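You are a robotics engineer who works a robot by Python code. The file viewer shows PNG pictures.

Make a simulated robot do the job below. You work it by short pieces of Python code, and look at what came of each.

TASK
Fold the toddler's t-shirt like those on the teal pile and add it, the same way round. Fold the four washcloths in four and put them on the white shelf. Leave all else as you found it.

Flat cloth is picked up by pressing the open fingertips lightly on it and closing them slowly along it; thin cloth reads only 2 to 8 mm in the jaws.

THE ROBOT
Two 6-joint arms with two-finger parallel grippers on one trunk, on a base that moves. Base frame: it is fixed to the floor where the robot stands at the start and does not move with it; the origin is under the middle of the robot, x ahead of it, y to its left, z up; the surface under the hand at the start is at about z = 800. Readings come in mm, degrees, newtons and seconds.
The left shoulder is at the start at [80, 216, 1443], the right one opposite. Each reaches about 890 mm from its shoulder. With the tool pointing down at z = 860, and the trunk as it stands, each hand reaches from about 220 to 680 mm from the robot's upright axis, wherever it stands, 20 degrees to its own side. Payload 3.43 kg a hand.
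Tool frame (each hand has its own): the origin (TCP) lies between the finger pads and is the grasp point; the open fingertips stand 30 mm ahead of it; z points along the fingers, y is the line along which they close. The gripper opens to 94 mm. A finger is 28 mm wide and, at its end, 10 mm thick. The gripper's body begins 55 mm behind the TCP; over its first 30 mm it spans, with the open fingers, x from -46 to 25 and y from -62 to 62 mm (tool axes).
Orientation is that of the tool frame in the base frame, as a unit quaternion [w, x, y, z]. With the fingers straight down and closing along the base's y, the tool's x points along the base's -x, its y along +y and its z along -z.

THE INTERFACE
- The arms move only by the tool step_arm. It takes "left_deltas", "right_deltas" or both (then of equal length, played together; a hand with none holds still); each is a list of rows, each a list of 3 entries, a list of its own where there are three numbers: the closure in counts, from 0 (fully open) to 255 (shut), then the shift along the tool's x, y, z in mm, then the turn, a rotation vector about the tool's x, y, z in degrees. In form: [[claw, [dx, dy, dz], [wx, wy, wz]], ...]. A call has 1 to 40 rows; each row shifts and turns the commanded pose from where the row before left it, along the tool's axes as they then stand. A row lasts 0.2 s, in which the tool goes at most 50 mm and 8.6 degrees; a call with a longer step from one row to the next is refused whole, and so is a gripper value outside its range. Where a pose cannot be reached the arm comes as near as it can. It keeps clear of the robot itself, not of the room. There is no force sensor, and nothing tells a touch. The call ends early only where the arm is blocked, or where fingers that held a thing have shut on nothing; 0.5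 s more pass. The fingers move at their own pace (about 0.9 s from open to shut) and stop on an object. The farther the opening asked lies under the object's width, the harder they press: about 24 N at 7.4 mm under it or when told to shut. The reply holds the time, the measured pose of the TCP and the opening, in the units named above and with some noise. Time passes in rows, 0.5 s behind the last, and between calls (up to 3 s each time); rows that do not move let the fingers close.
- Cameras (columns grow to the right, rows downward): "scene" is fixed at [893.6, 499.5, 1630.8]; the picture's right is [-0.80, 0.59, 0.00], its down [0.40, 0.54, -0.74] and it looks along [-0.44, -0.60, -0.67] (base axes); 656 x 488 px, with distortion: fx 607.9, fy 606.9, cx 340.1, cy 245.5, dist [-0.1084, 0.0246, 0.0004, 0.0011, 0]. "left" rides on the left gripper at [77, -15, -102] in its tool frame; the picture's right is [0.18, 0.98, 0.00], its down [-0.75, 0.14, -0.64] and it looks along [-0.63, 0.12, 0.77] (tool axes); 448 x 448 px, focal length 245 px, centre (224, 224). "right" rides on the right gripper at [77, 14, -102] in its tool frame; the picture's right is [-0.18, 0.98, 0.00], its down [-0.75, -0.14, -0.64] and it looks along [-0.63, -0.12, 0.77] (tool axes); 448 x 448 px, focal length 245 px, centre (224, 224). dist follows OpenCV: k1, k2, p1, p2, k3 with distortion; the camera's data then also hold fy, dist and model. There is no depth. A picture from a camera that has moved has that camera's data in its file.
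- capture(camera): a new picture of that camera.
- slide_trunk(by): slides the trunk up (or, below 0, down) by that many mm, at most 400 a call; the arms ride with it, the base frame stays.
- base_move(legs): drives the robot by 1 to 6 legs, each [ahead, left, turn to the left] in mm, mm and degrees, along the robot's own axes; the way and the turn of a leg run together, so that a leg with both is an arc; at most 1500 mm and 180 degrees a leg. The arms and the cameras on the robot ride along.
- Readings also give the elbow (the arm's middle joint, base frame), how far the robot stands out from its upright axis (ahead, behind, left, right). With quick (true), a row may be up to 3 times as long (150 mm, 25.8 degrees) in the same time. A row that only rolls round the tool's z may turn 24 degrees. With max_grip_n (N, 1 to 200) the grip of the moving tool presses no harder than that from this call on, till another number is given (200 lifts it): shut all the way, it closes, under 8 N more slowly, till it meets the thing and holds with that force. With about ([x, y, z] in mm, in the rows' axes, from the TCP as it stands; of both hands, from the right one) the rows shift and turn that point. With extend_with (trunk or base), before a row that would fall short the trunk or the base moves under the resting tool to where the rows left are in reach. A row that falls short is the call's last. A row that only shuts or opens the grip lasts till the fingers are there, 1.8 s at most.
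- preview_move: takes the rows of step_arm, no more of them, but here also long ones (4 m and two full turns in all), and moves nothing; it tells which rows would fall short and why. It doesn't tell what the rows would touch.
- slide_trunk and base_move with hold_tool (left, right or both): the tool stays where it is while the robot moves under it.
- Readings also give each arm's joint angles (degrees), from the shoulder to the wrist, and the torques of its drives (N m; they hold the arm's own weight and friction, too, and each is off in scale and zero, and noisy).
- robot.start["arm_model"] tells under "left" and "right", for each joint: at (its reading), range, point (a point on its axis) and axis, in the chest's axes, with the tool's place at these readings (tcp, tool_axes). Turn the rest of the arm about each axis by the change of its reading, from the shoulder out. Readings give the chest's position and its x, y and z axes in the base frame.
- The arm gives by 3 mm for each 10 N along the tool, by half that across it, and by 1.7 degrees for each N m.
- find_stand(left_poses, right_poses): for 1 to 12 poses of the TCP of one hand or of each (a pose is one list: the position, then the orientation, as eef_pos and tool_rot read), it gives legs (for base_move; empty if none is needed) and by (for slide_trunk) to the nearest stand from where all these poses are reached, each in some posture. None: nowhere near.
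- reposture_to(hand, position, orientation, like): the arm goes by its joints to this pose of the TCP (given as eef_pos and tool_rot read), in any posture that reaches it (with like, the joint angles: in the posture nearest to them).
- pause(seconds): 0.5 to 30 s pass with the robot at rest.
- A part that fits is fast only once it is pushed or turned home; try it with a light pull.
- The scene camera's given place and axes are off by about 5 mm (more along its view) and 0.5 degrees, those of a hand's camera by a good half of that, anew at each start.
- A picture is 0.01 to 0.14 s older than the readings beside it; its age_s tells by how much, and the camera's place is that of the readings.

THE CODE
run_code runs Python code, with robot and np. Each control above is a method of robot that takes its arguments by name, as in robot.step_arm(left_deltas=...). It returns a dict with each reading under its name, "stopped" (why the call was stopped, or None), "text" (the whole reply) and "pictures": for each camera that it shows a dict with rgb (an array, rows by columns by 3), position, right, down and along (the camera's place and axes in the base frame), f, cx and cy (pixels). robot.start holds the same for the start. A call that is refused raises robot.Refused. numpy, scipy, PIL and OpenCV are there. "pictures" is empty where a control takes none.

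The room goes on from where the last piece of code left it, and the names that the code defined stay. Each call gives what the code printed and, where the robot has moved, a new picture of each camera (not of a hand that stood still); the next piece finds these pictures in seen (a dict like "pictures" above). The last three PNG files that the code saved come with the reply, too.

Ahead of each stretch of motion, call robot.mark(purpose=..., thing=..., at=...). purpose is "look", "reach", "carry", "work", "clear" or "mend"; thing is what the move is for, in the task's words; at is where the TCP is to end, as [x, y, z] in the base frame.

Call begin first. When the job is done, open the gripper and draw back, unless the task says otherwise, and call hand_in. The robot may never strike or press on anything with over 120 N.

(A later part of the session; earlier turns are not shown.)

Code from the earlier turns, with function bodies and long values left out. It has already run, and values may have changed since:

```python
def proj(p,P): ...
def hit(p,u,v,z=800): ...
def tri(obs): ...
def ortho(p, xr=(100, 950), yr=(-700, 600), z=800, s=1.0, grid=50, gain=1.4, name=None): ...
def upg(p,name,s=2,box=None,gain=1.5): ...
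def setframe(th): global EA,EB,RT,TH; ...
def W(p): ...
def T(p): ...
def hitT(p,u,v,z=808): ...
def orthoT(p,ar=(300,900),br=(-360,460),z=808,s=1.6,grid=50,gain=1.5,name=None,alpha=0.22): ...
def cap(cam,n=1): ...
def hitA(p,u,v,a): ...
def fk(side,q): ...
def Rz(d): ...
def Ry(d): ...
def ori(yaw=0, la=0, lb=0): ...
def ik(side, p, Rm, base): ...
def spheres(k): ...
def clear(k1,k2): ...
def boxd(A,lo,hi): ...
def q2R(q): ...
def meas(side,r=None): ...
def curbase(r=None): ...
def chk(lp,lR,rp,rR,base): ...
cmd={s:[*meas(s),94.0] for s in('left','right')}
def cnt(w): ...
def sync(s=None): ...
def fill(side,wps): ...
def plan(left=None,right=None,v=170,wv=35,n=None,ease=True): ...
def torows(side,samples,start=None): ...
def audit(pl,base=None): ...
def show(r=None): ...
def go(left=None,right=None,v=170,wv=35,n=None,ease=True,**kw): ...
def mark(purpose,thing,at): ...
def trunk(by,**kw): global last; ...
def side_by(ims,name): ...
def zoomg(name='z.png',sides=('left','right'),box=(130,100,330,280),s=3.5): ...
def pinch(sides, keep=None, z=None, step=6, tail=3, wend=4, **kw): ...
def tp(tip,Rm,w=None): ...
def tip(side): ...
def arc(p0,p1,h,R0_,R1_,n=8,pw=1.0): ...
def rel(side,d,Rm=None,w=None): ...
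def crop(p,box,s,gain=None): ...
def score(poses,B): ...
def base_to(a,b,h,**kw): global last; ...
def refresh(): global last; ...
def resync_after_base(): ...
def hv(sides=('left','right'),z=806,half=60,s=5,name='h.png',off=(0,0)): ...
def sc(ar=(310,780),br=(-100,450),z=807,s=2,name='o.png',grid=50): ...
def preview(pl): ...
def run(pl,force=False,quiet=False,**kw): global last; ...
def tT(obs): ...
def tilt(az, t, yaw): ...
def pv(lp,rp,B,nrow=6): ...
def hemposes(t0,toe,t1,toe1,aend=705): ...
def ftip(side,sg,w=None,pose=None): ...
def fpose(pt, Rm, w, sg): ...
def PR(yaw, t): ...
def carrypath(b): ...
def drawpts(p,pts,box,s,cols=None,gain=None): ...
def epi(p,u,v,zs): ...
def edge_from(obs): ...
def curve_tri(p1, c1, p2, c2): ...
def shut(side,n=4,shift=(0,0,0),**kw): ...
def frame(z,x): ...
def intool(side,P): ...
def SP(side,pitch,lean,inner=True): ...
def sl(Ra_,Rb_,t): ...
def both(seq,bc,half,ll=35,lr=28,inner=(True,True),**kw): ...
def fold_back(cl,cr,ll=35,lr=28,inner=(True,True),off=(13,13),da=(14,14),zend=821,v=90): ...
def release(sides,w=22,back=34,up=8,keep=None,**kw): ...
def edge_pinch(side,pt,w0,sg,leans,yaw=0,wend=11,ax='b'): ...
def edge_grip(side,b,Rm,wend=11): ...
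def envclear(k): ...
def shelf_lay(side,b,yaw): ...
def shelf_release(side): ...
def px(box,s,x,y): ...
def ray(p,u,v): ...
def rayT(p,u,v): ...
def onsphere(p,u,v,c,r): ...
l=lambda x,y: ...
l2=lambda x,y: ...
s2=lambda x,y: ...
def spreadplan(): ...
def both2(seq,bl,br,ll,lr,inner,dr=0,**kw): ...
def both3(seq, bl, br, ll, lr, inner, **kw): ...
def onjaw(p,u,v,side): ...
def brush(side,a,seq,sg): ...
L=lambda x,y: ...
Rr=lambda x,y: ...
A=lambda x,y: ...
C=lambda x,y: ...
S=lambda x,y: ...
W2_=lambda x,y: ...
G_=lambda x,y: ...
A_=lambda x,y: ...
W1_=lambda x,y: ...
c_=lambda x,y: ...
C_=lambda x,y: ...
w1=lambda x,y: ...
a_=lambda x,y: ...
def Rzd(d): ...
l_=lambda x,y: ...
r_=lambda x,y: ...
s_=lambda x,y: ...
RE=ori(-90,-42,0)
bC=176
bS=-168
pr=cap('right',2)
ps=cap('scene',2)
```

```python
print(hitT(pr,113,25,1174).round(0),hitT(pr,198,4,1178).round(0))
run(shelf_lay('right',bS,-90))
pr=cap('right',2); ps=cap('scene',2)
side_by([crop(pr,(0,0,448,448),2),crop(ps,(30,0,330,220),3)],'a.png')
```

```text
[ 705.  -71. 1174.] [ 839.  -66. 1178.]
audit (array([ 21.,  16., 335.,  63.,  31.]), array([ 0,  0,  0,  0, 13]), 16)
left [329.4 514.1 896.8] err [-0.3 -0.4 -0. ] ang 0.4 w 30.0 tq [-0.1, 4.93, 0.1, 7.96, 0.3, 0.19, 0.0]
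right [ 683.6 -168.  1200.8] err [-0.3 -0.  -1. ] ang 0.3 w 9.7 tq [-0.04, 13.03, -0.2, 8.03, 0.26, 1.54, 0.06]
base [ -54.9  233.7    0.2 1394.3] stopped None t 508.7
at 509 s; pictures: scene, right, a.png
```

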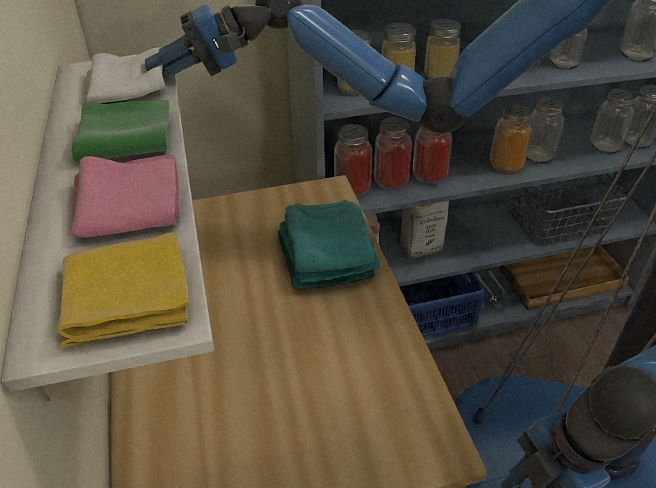

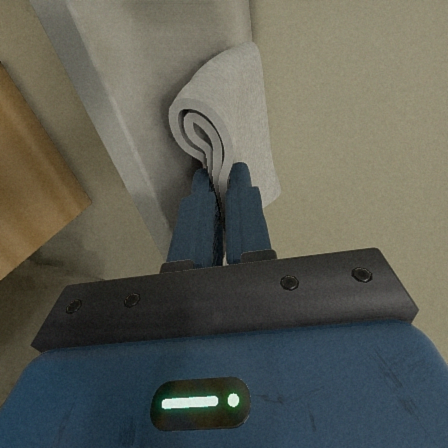

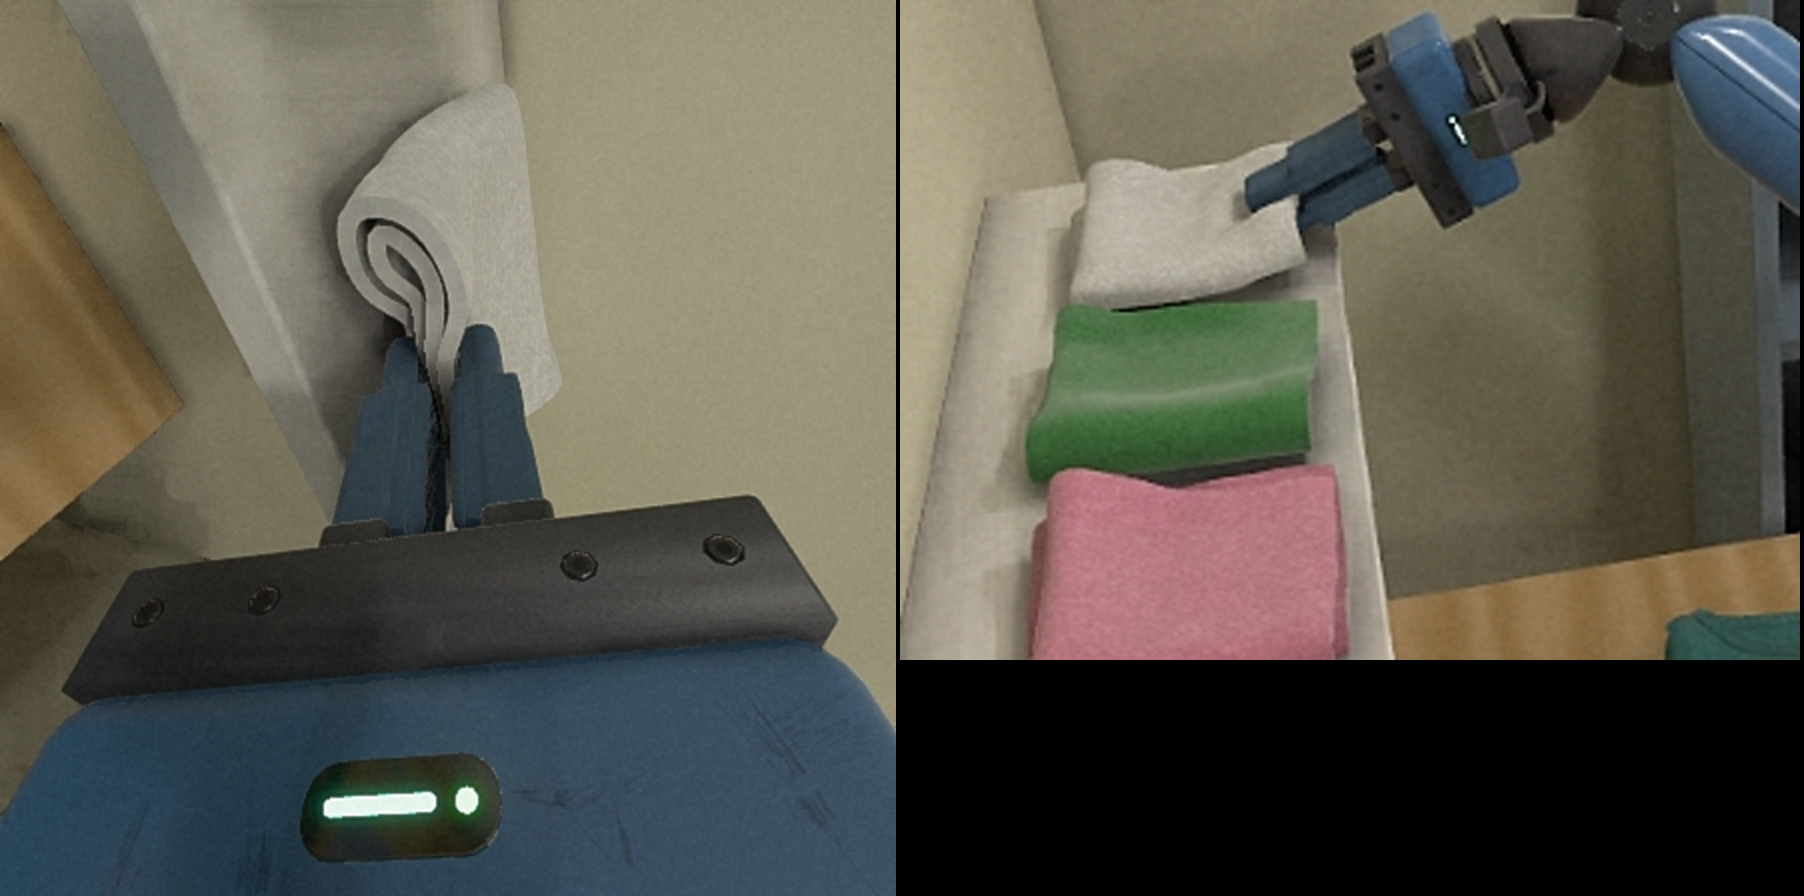

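```python
mark('clear','white washcloth',(600,bS,1212))
shelf_release('right')
pr=cap('right',3); ps=cap('scene',4)
side_by([crop(pr,(80,0,380,260),3),crop(ps,(30,20,230,240),4)],'a.png')
```

```text
audit (array([ 21.,  35., 335.,  63.,  31.]), array([0, 9, 0, 0, 2]), 10)
left [329.1 514.1 896.9] err [-0.6 -0.5  0.1] ang 0.4 w 30.0 tq [-0.04, 4.83, -0.41, 8.14, 0.32, 0.14, 0.04]
right [ 604.  -168.3 1221.3] err [-0.7 -0.3 -0.6] ang 0.3 w 35.7 tq [0.16, 11.05, -0.04, 6.78, 0.3, 1.47, -0.03]
base [ -55.4  233.6    0.2 1394.3] stopped None t 511.1
at 511 s; pictures: scene, right, a.png
```

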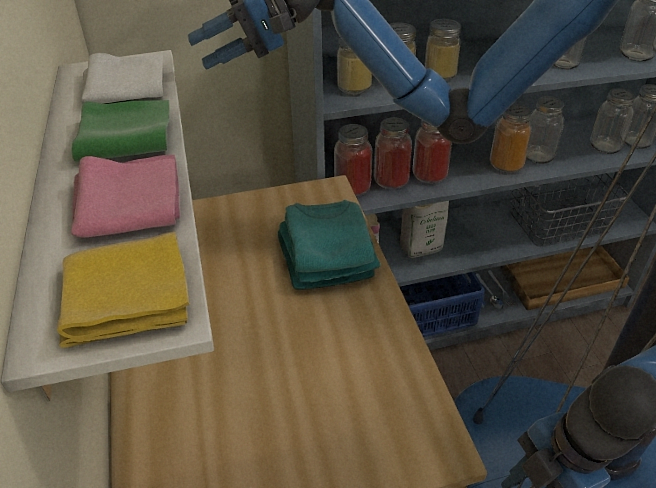

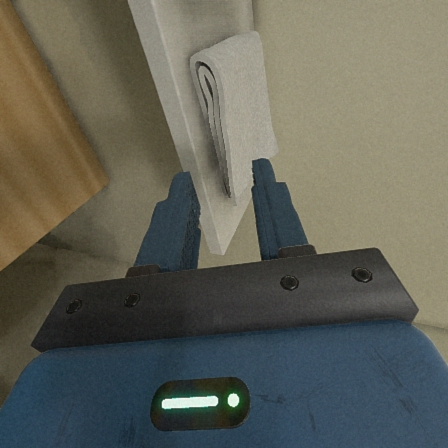

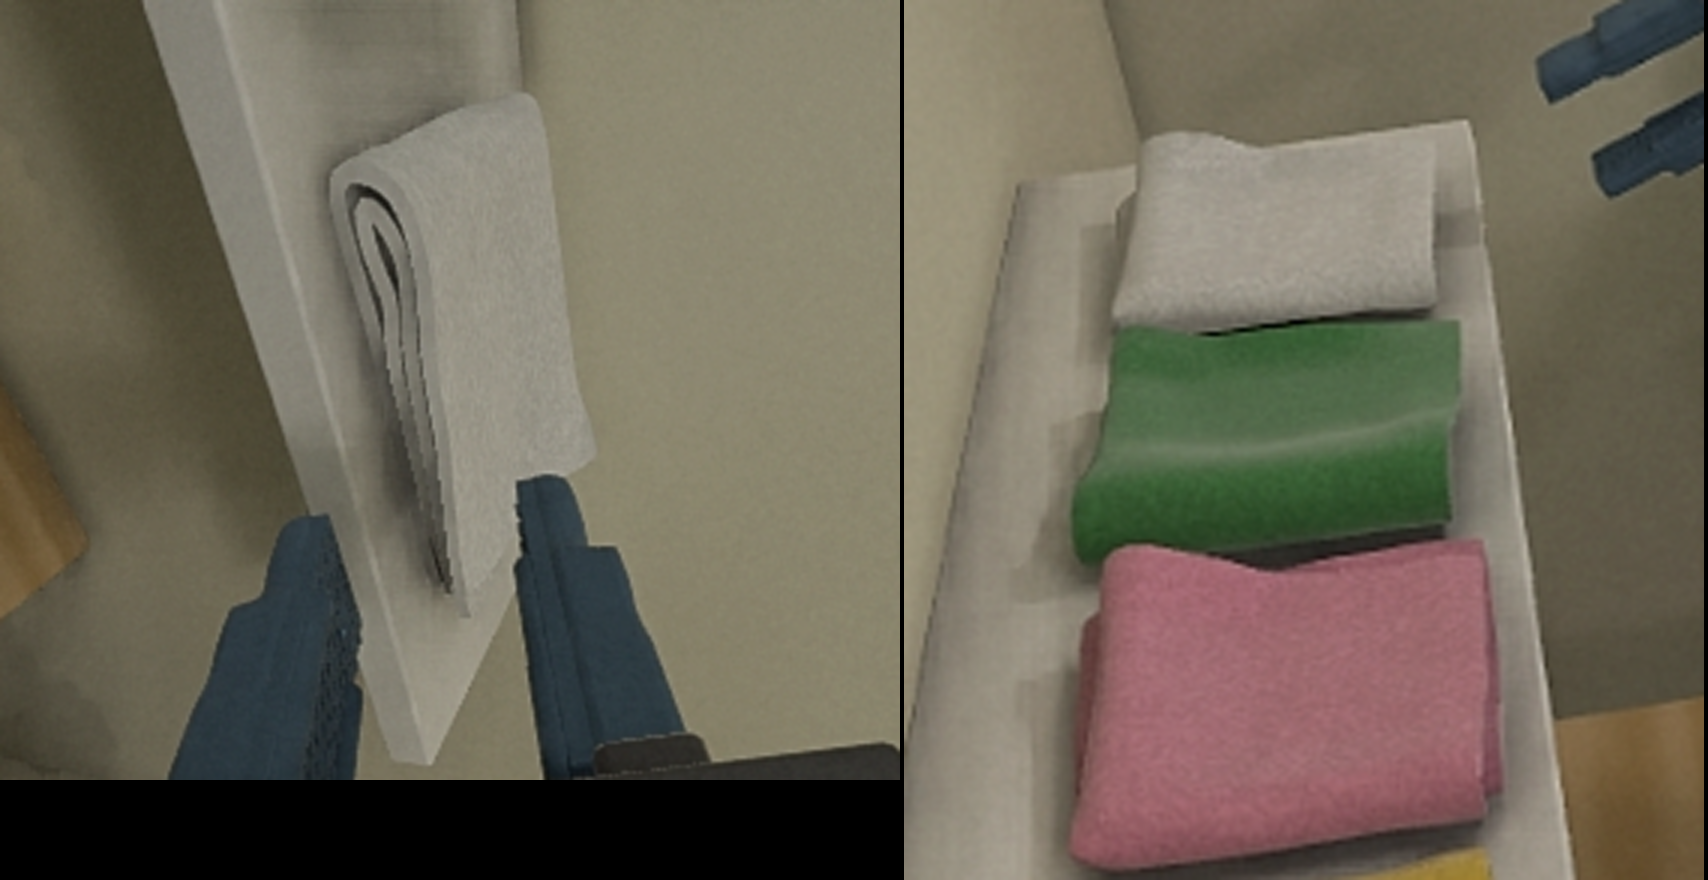

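```python
ONSHELF=False
q=tp((520,-50,1235),ori(-90,-62,0),90)
mark('clear','white shelf',q[0])
go(right=[tp((575,-135,1222),ori(-90,-66,0),55),q],v=160)
pr=cap('right',3); ps=cap('scene',4)
side_by([crop(robot.start['pictures']['scene'],(0,0,656,488),1.4,1.3),crop(ps,(0,0,656,488),1.4,1.3)],'a.png')
side_by([crop(pr,(60,0,400,280),3),crop(ps,(260,180,400,310),6,1.7)],'b.png')
```

```text
audit (array([ 21.,   6., 335.,  63.,  62.]), array([0, 6, 0, 0, 0]), 7)
left [329.3 514.  896.8] err [-0.5 -0.6 -0. ] ang 0.4 w 30.0 tq [-0.28, 5.72, -0.11, 8.54, 0.4, 0.19, -0.08]
right [ 493.6  -50.1 1248.5] err [ 0.1 -0.1 -0.6] ang 0.3 w 89.6 tq [0.57, 8.21, 0.0, 4.55, 0.13, 1.5, -0.03]
base [ -55.2  233.5    0.2 1394.3] stopped None t 512.9
at 513 s; pictures: scene, right, a.png, b.png
```

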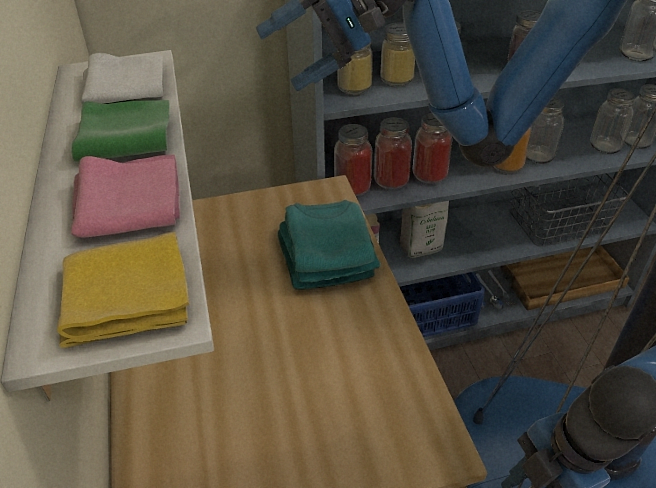

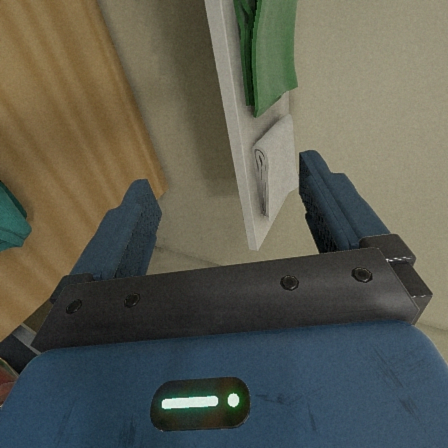

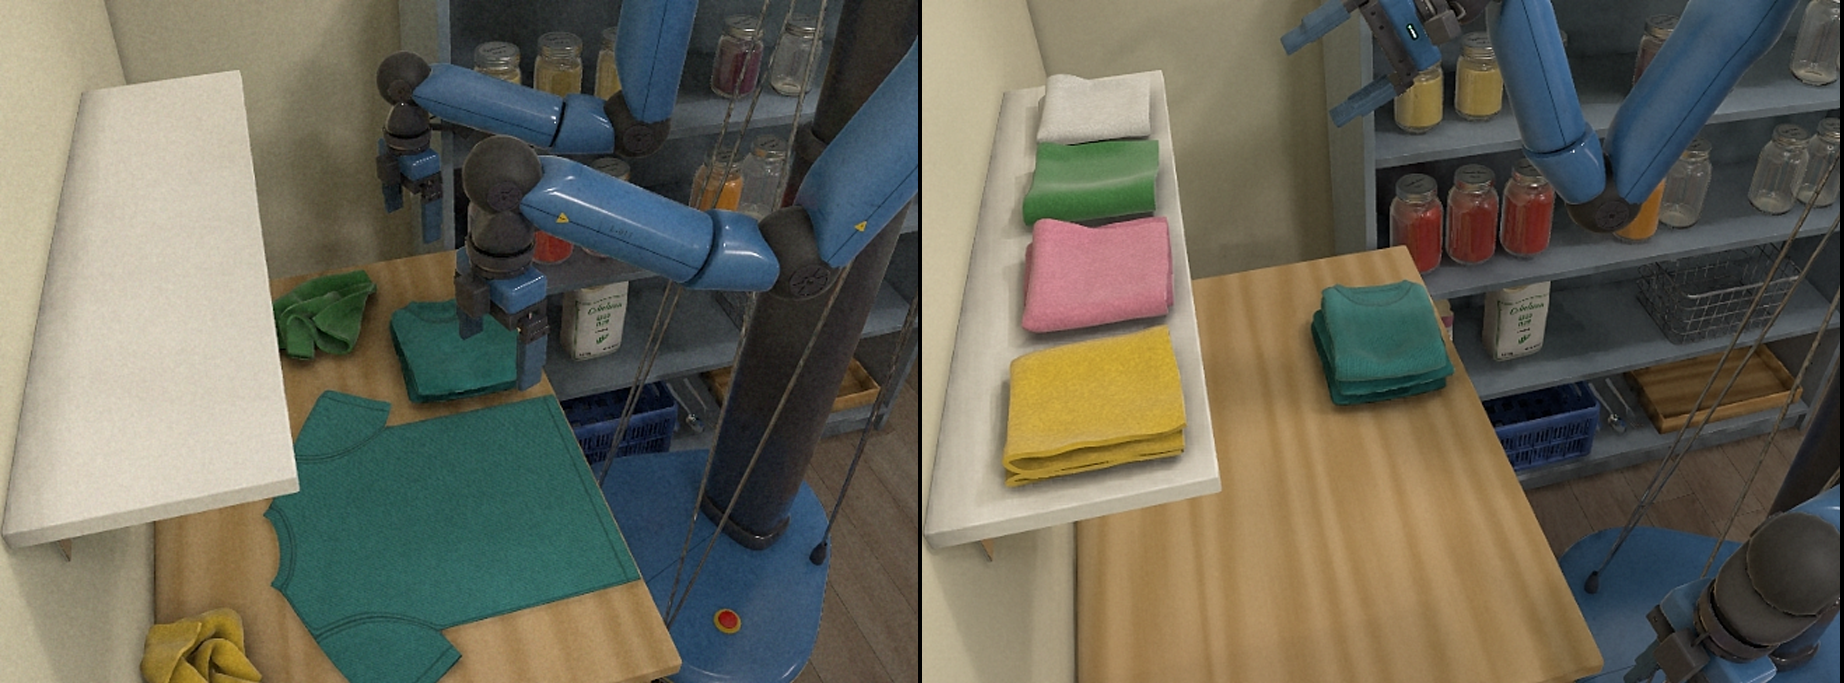

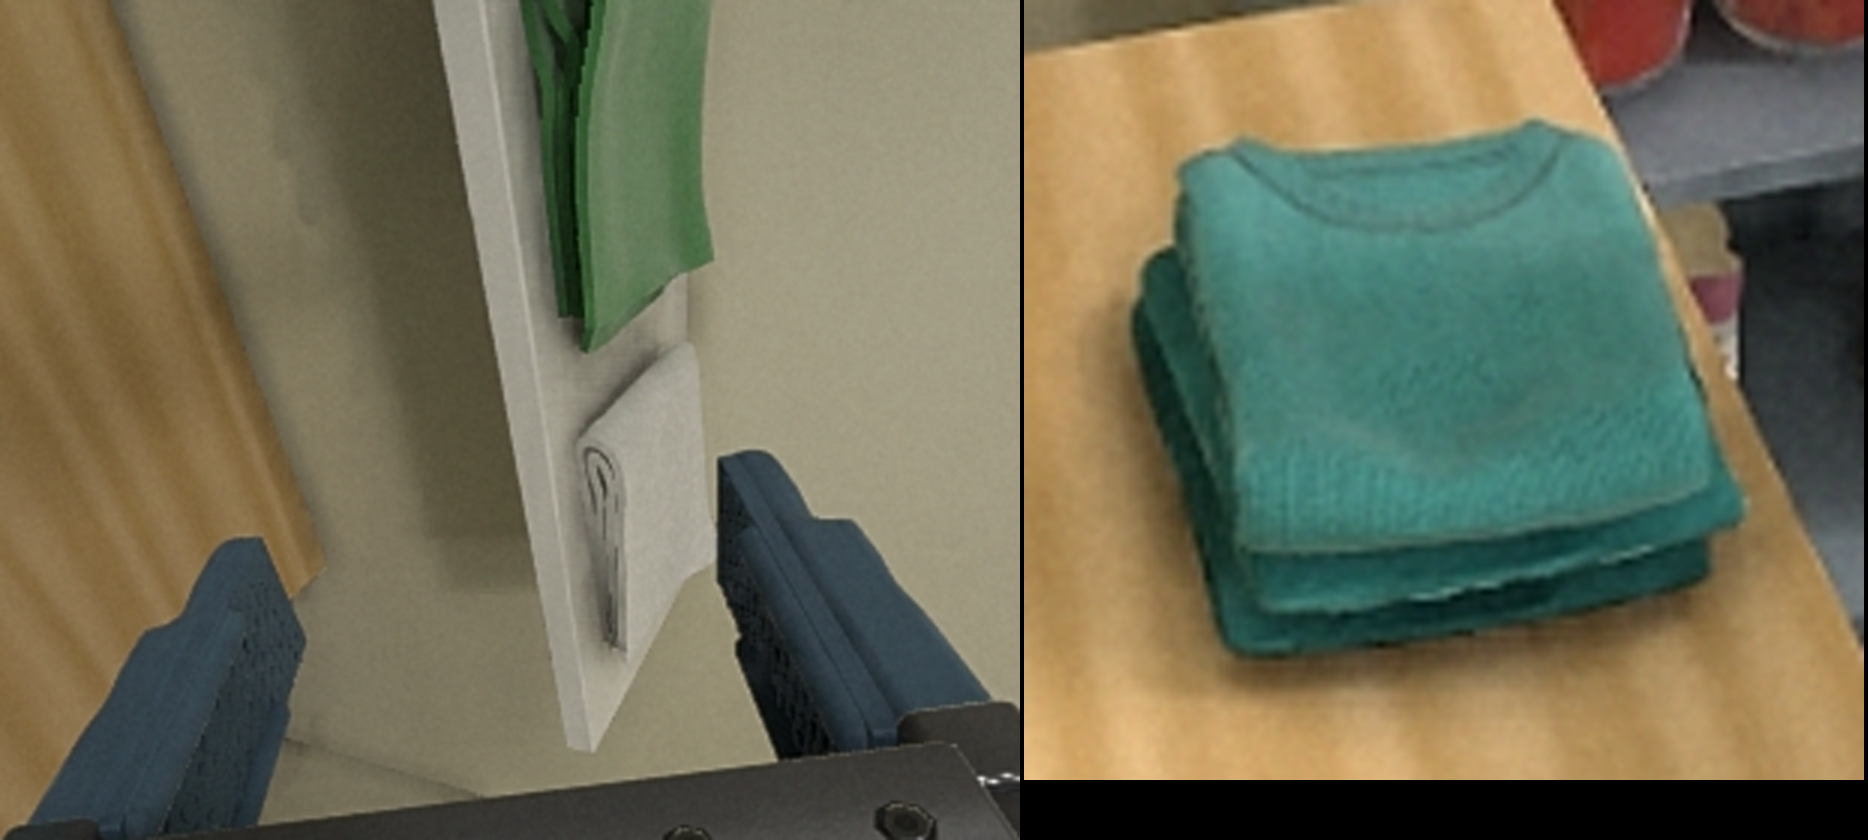

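```python
print(tT([(pr,256.5,116),(ps,169,100.5)]))
print(tT([(pr,297.5,87),(ps,84,102)]))
for u,v,z in [(247,105.5,1171),(238,30,1171),(235,5,1171)]:
    print(hitT(pr,u,v,z).round(0))
# intersections with the plane a=700 for the near edge profile
def hitA(p,u,v,a):
    p0=hitT(p,u,v,1100); p1=hitT(p,u,v,1200); t=(a-p0[0])/(p1[0]-p0[0]); return p0+(p1-p0)*t
for u,v in [(247,105.5),(256.5,116),(256,60),(258,30),(261,2),(235,2),(254,147),(266,155),(269,217),(262,213)]:
    print(u,v,hitA(pr,u,v,702).round(0))
side_by([crop(pr,(215,0,315,130),7,1.8),crop(ps,(60,85,190,180),7,1.8)],'a.png')
```

```text
(array([ 686.3,  -66.5, 1189.9]), [[1.4, 0.5], [0.5, 1.1]])
(array([ 808.6,  -69.2, 1205. ]), [[1.5, 0.6], [0.6, 1.6]])
[ 700.  -58. 1171.]
[ 701.   15. 1171.]
[ 701.   35. 1171.]
247 105.5 [ 702.  -58. 1170.]
256.5 116 [ 702.  -71. 1181.]
256 60 [ 702.  -13. 1187.]
258 30 [ 702.   12. 1192.]
261 2 [ 702.   32. 1197.]
235 2 [ 702.   37. 1171.]
254 147 [ 702. -112. 1173.]
266 155 [ 702. -123. 1189.]
269 217 [ 702. -232. 1185.]
262 213 [ 702. -226. 1174.]
at 513 s; pictures: a.png
```

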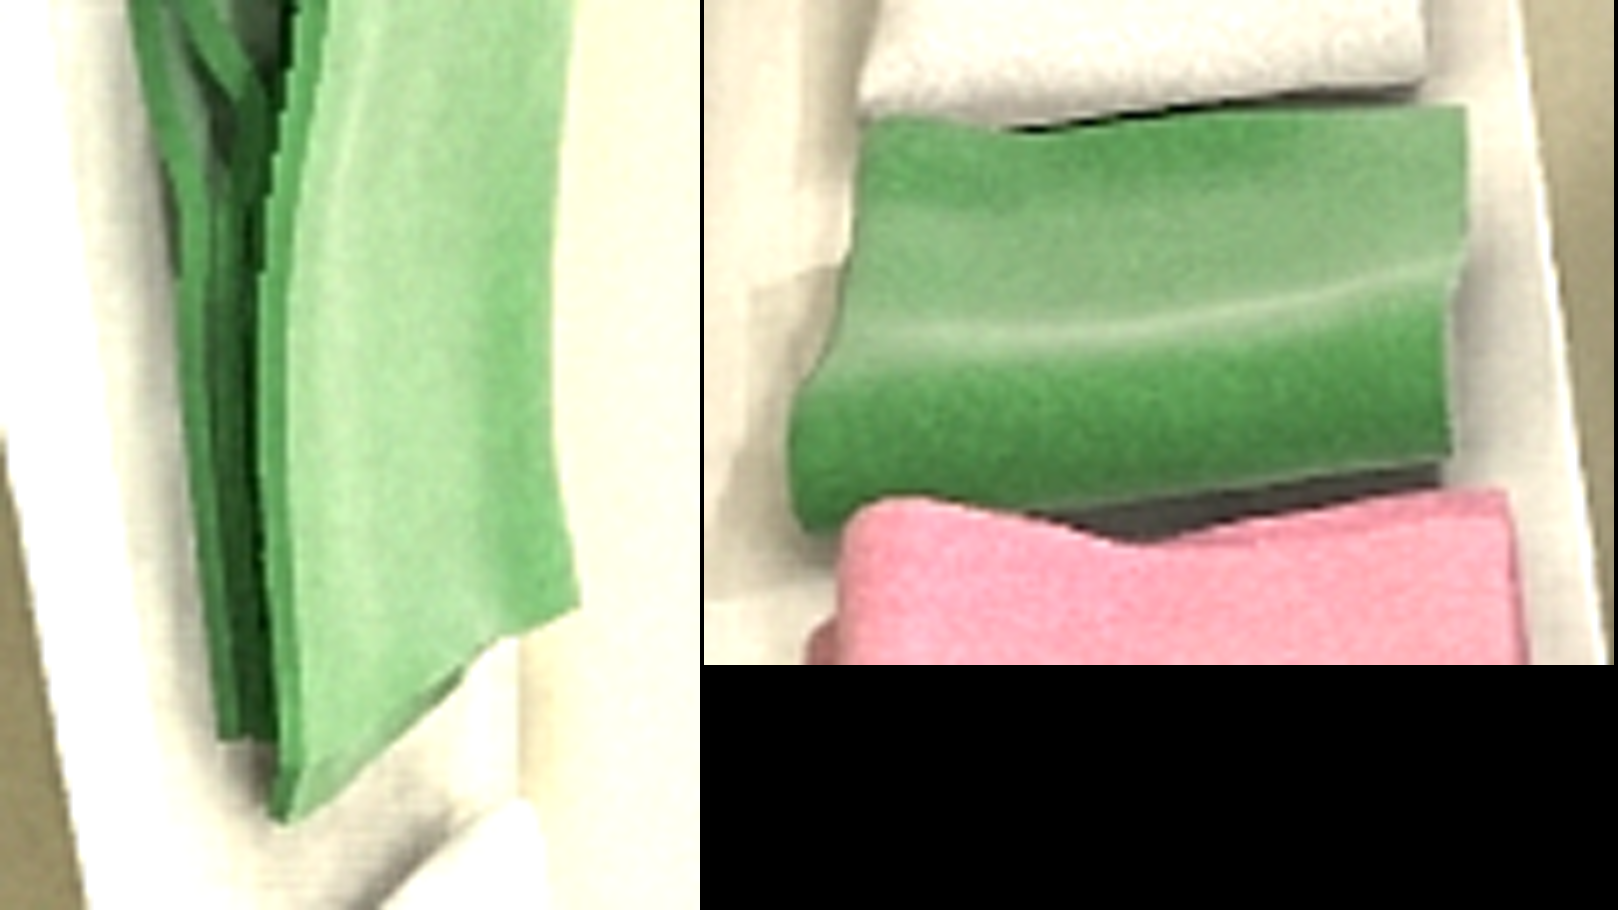

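Request:
hand_in()

```text
Handed in.
```

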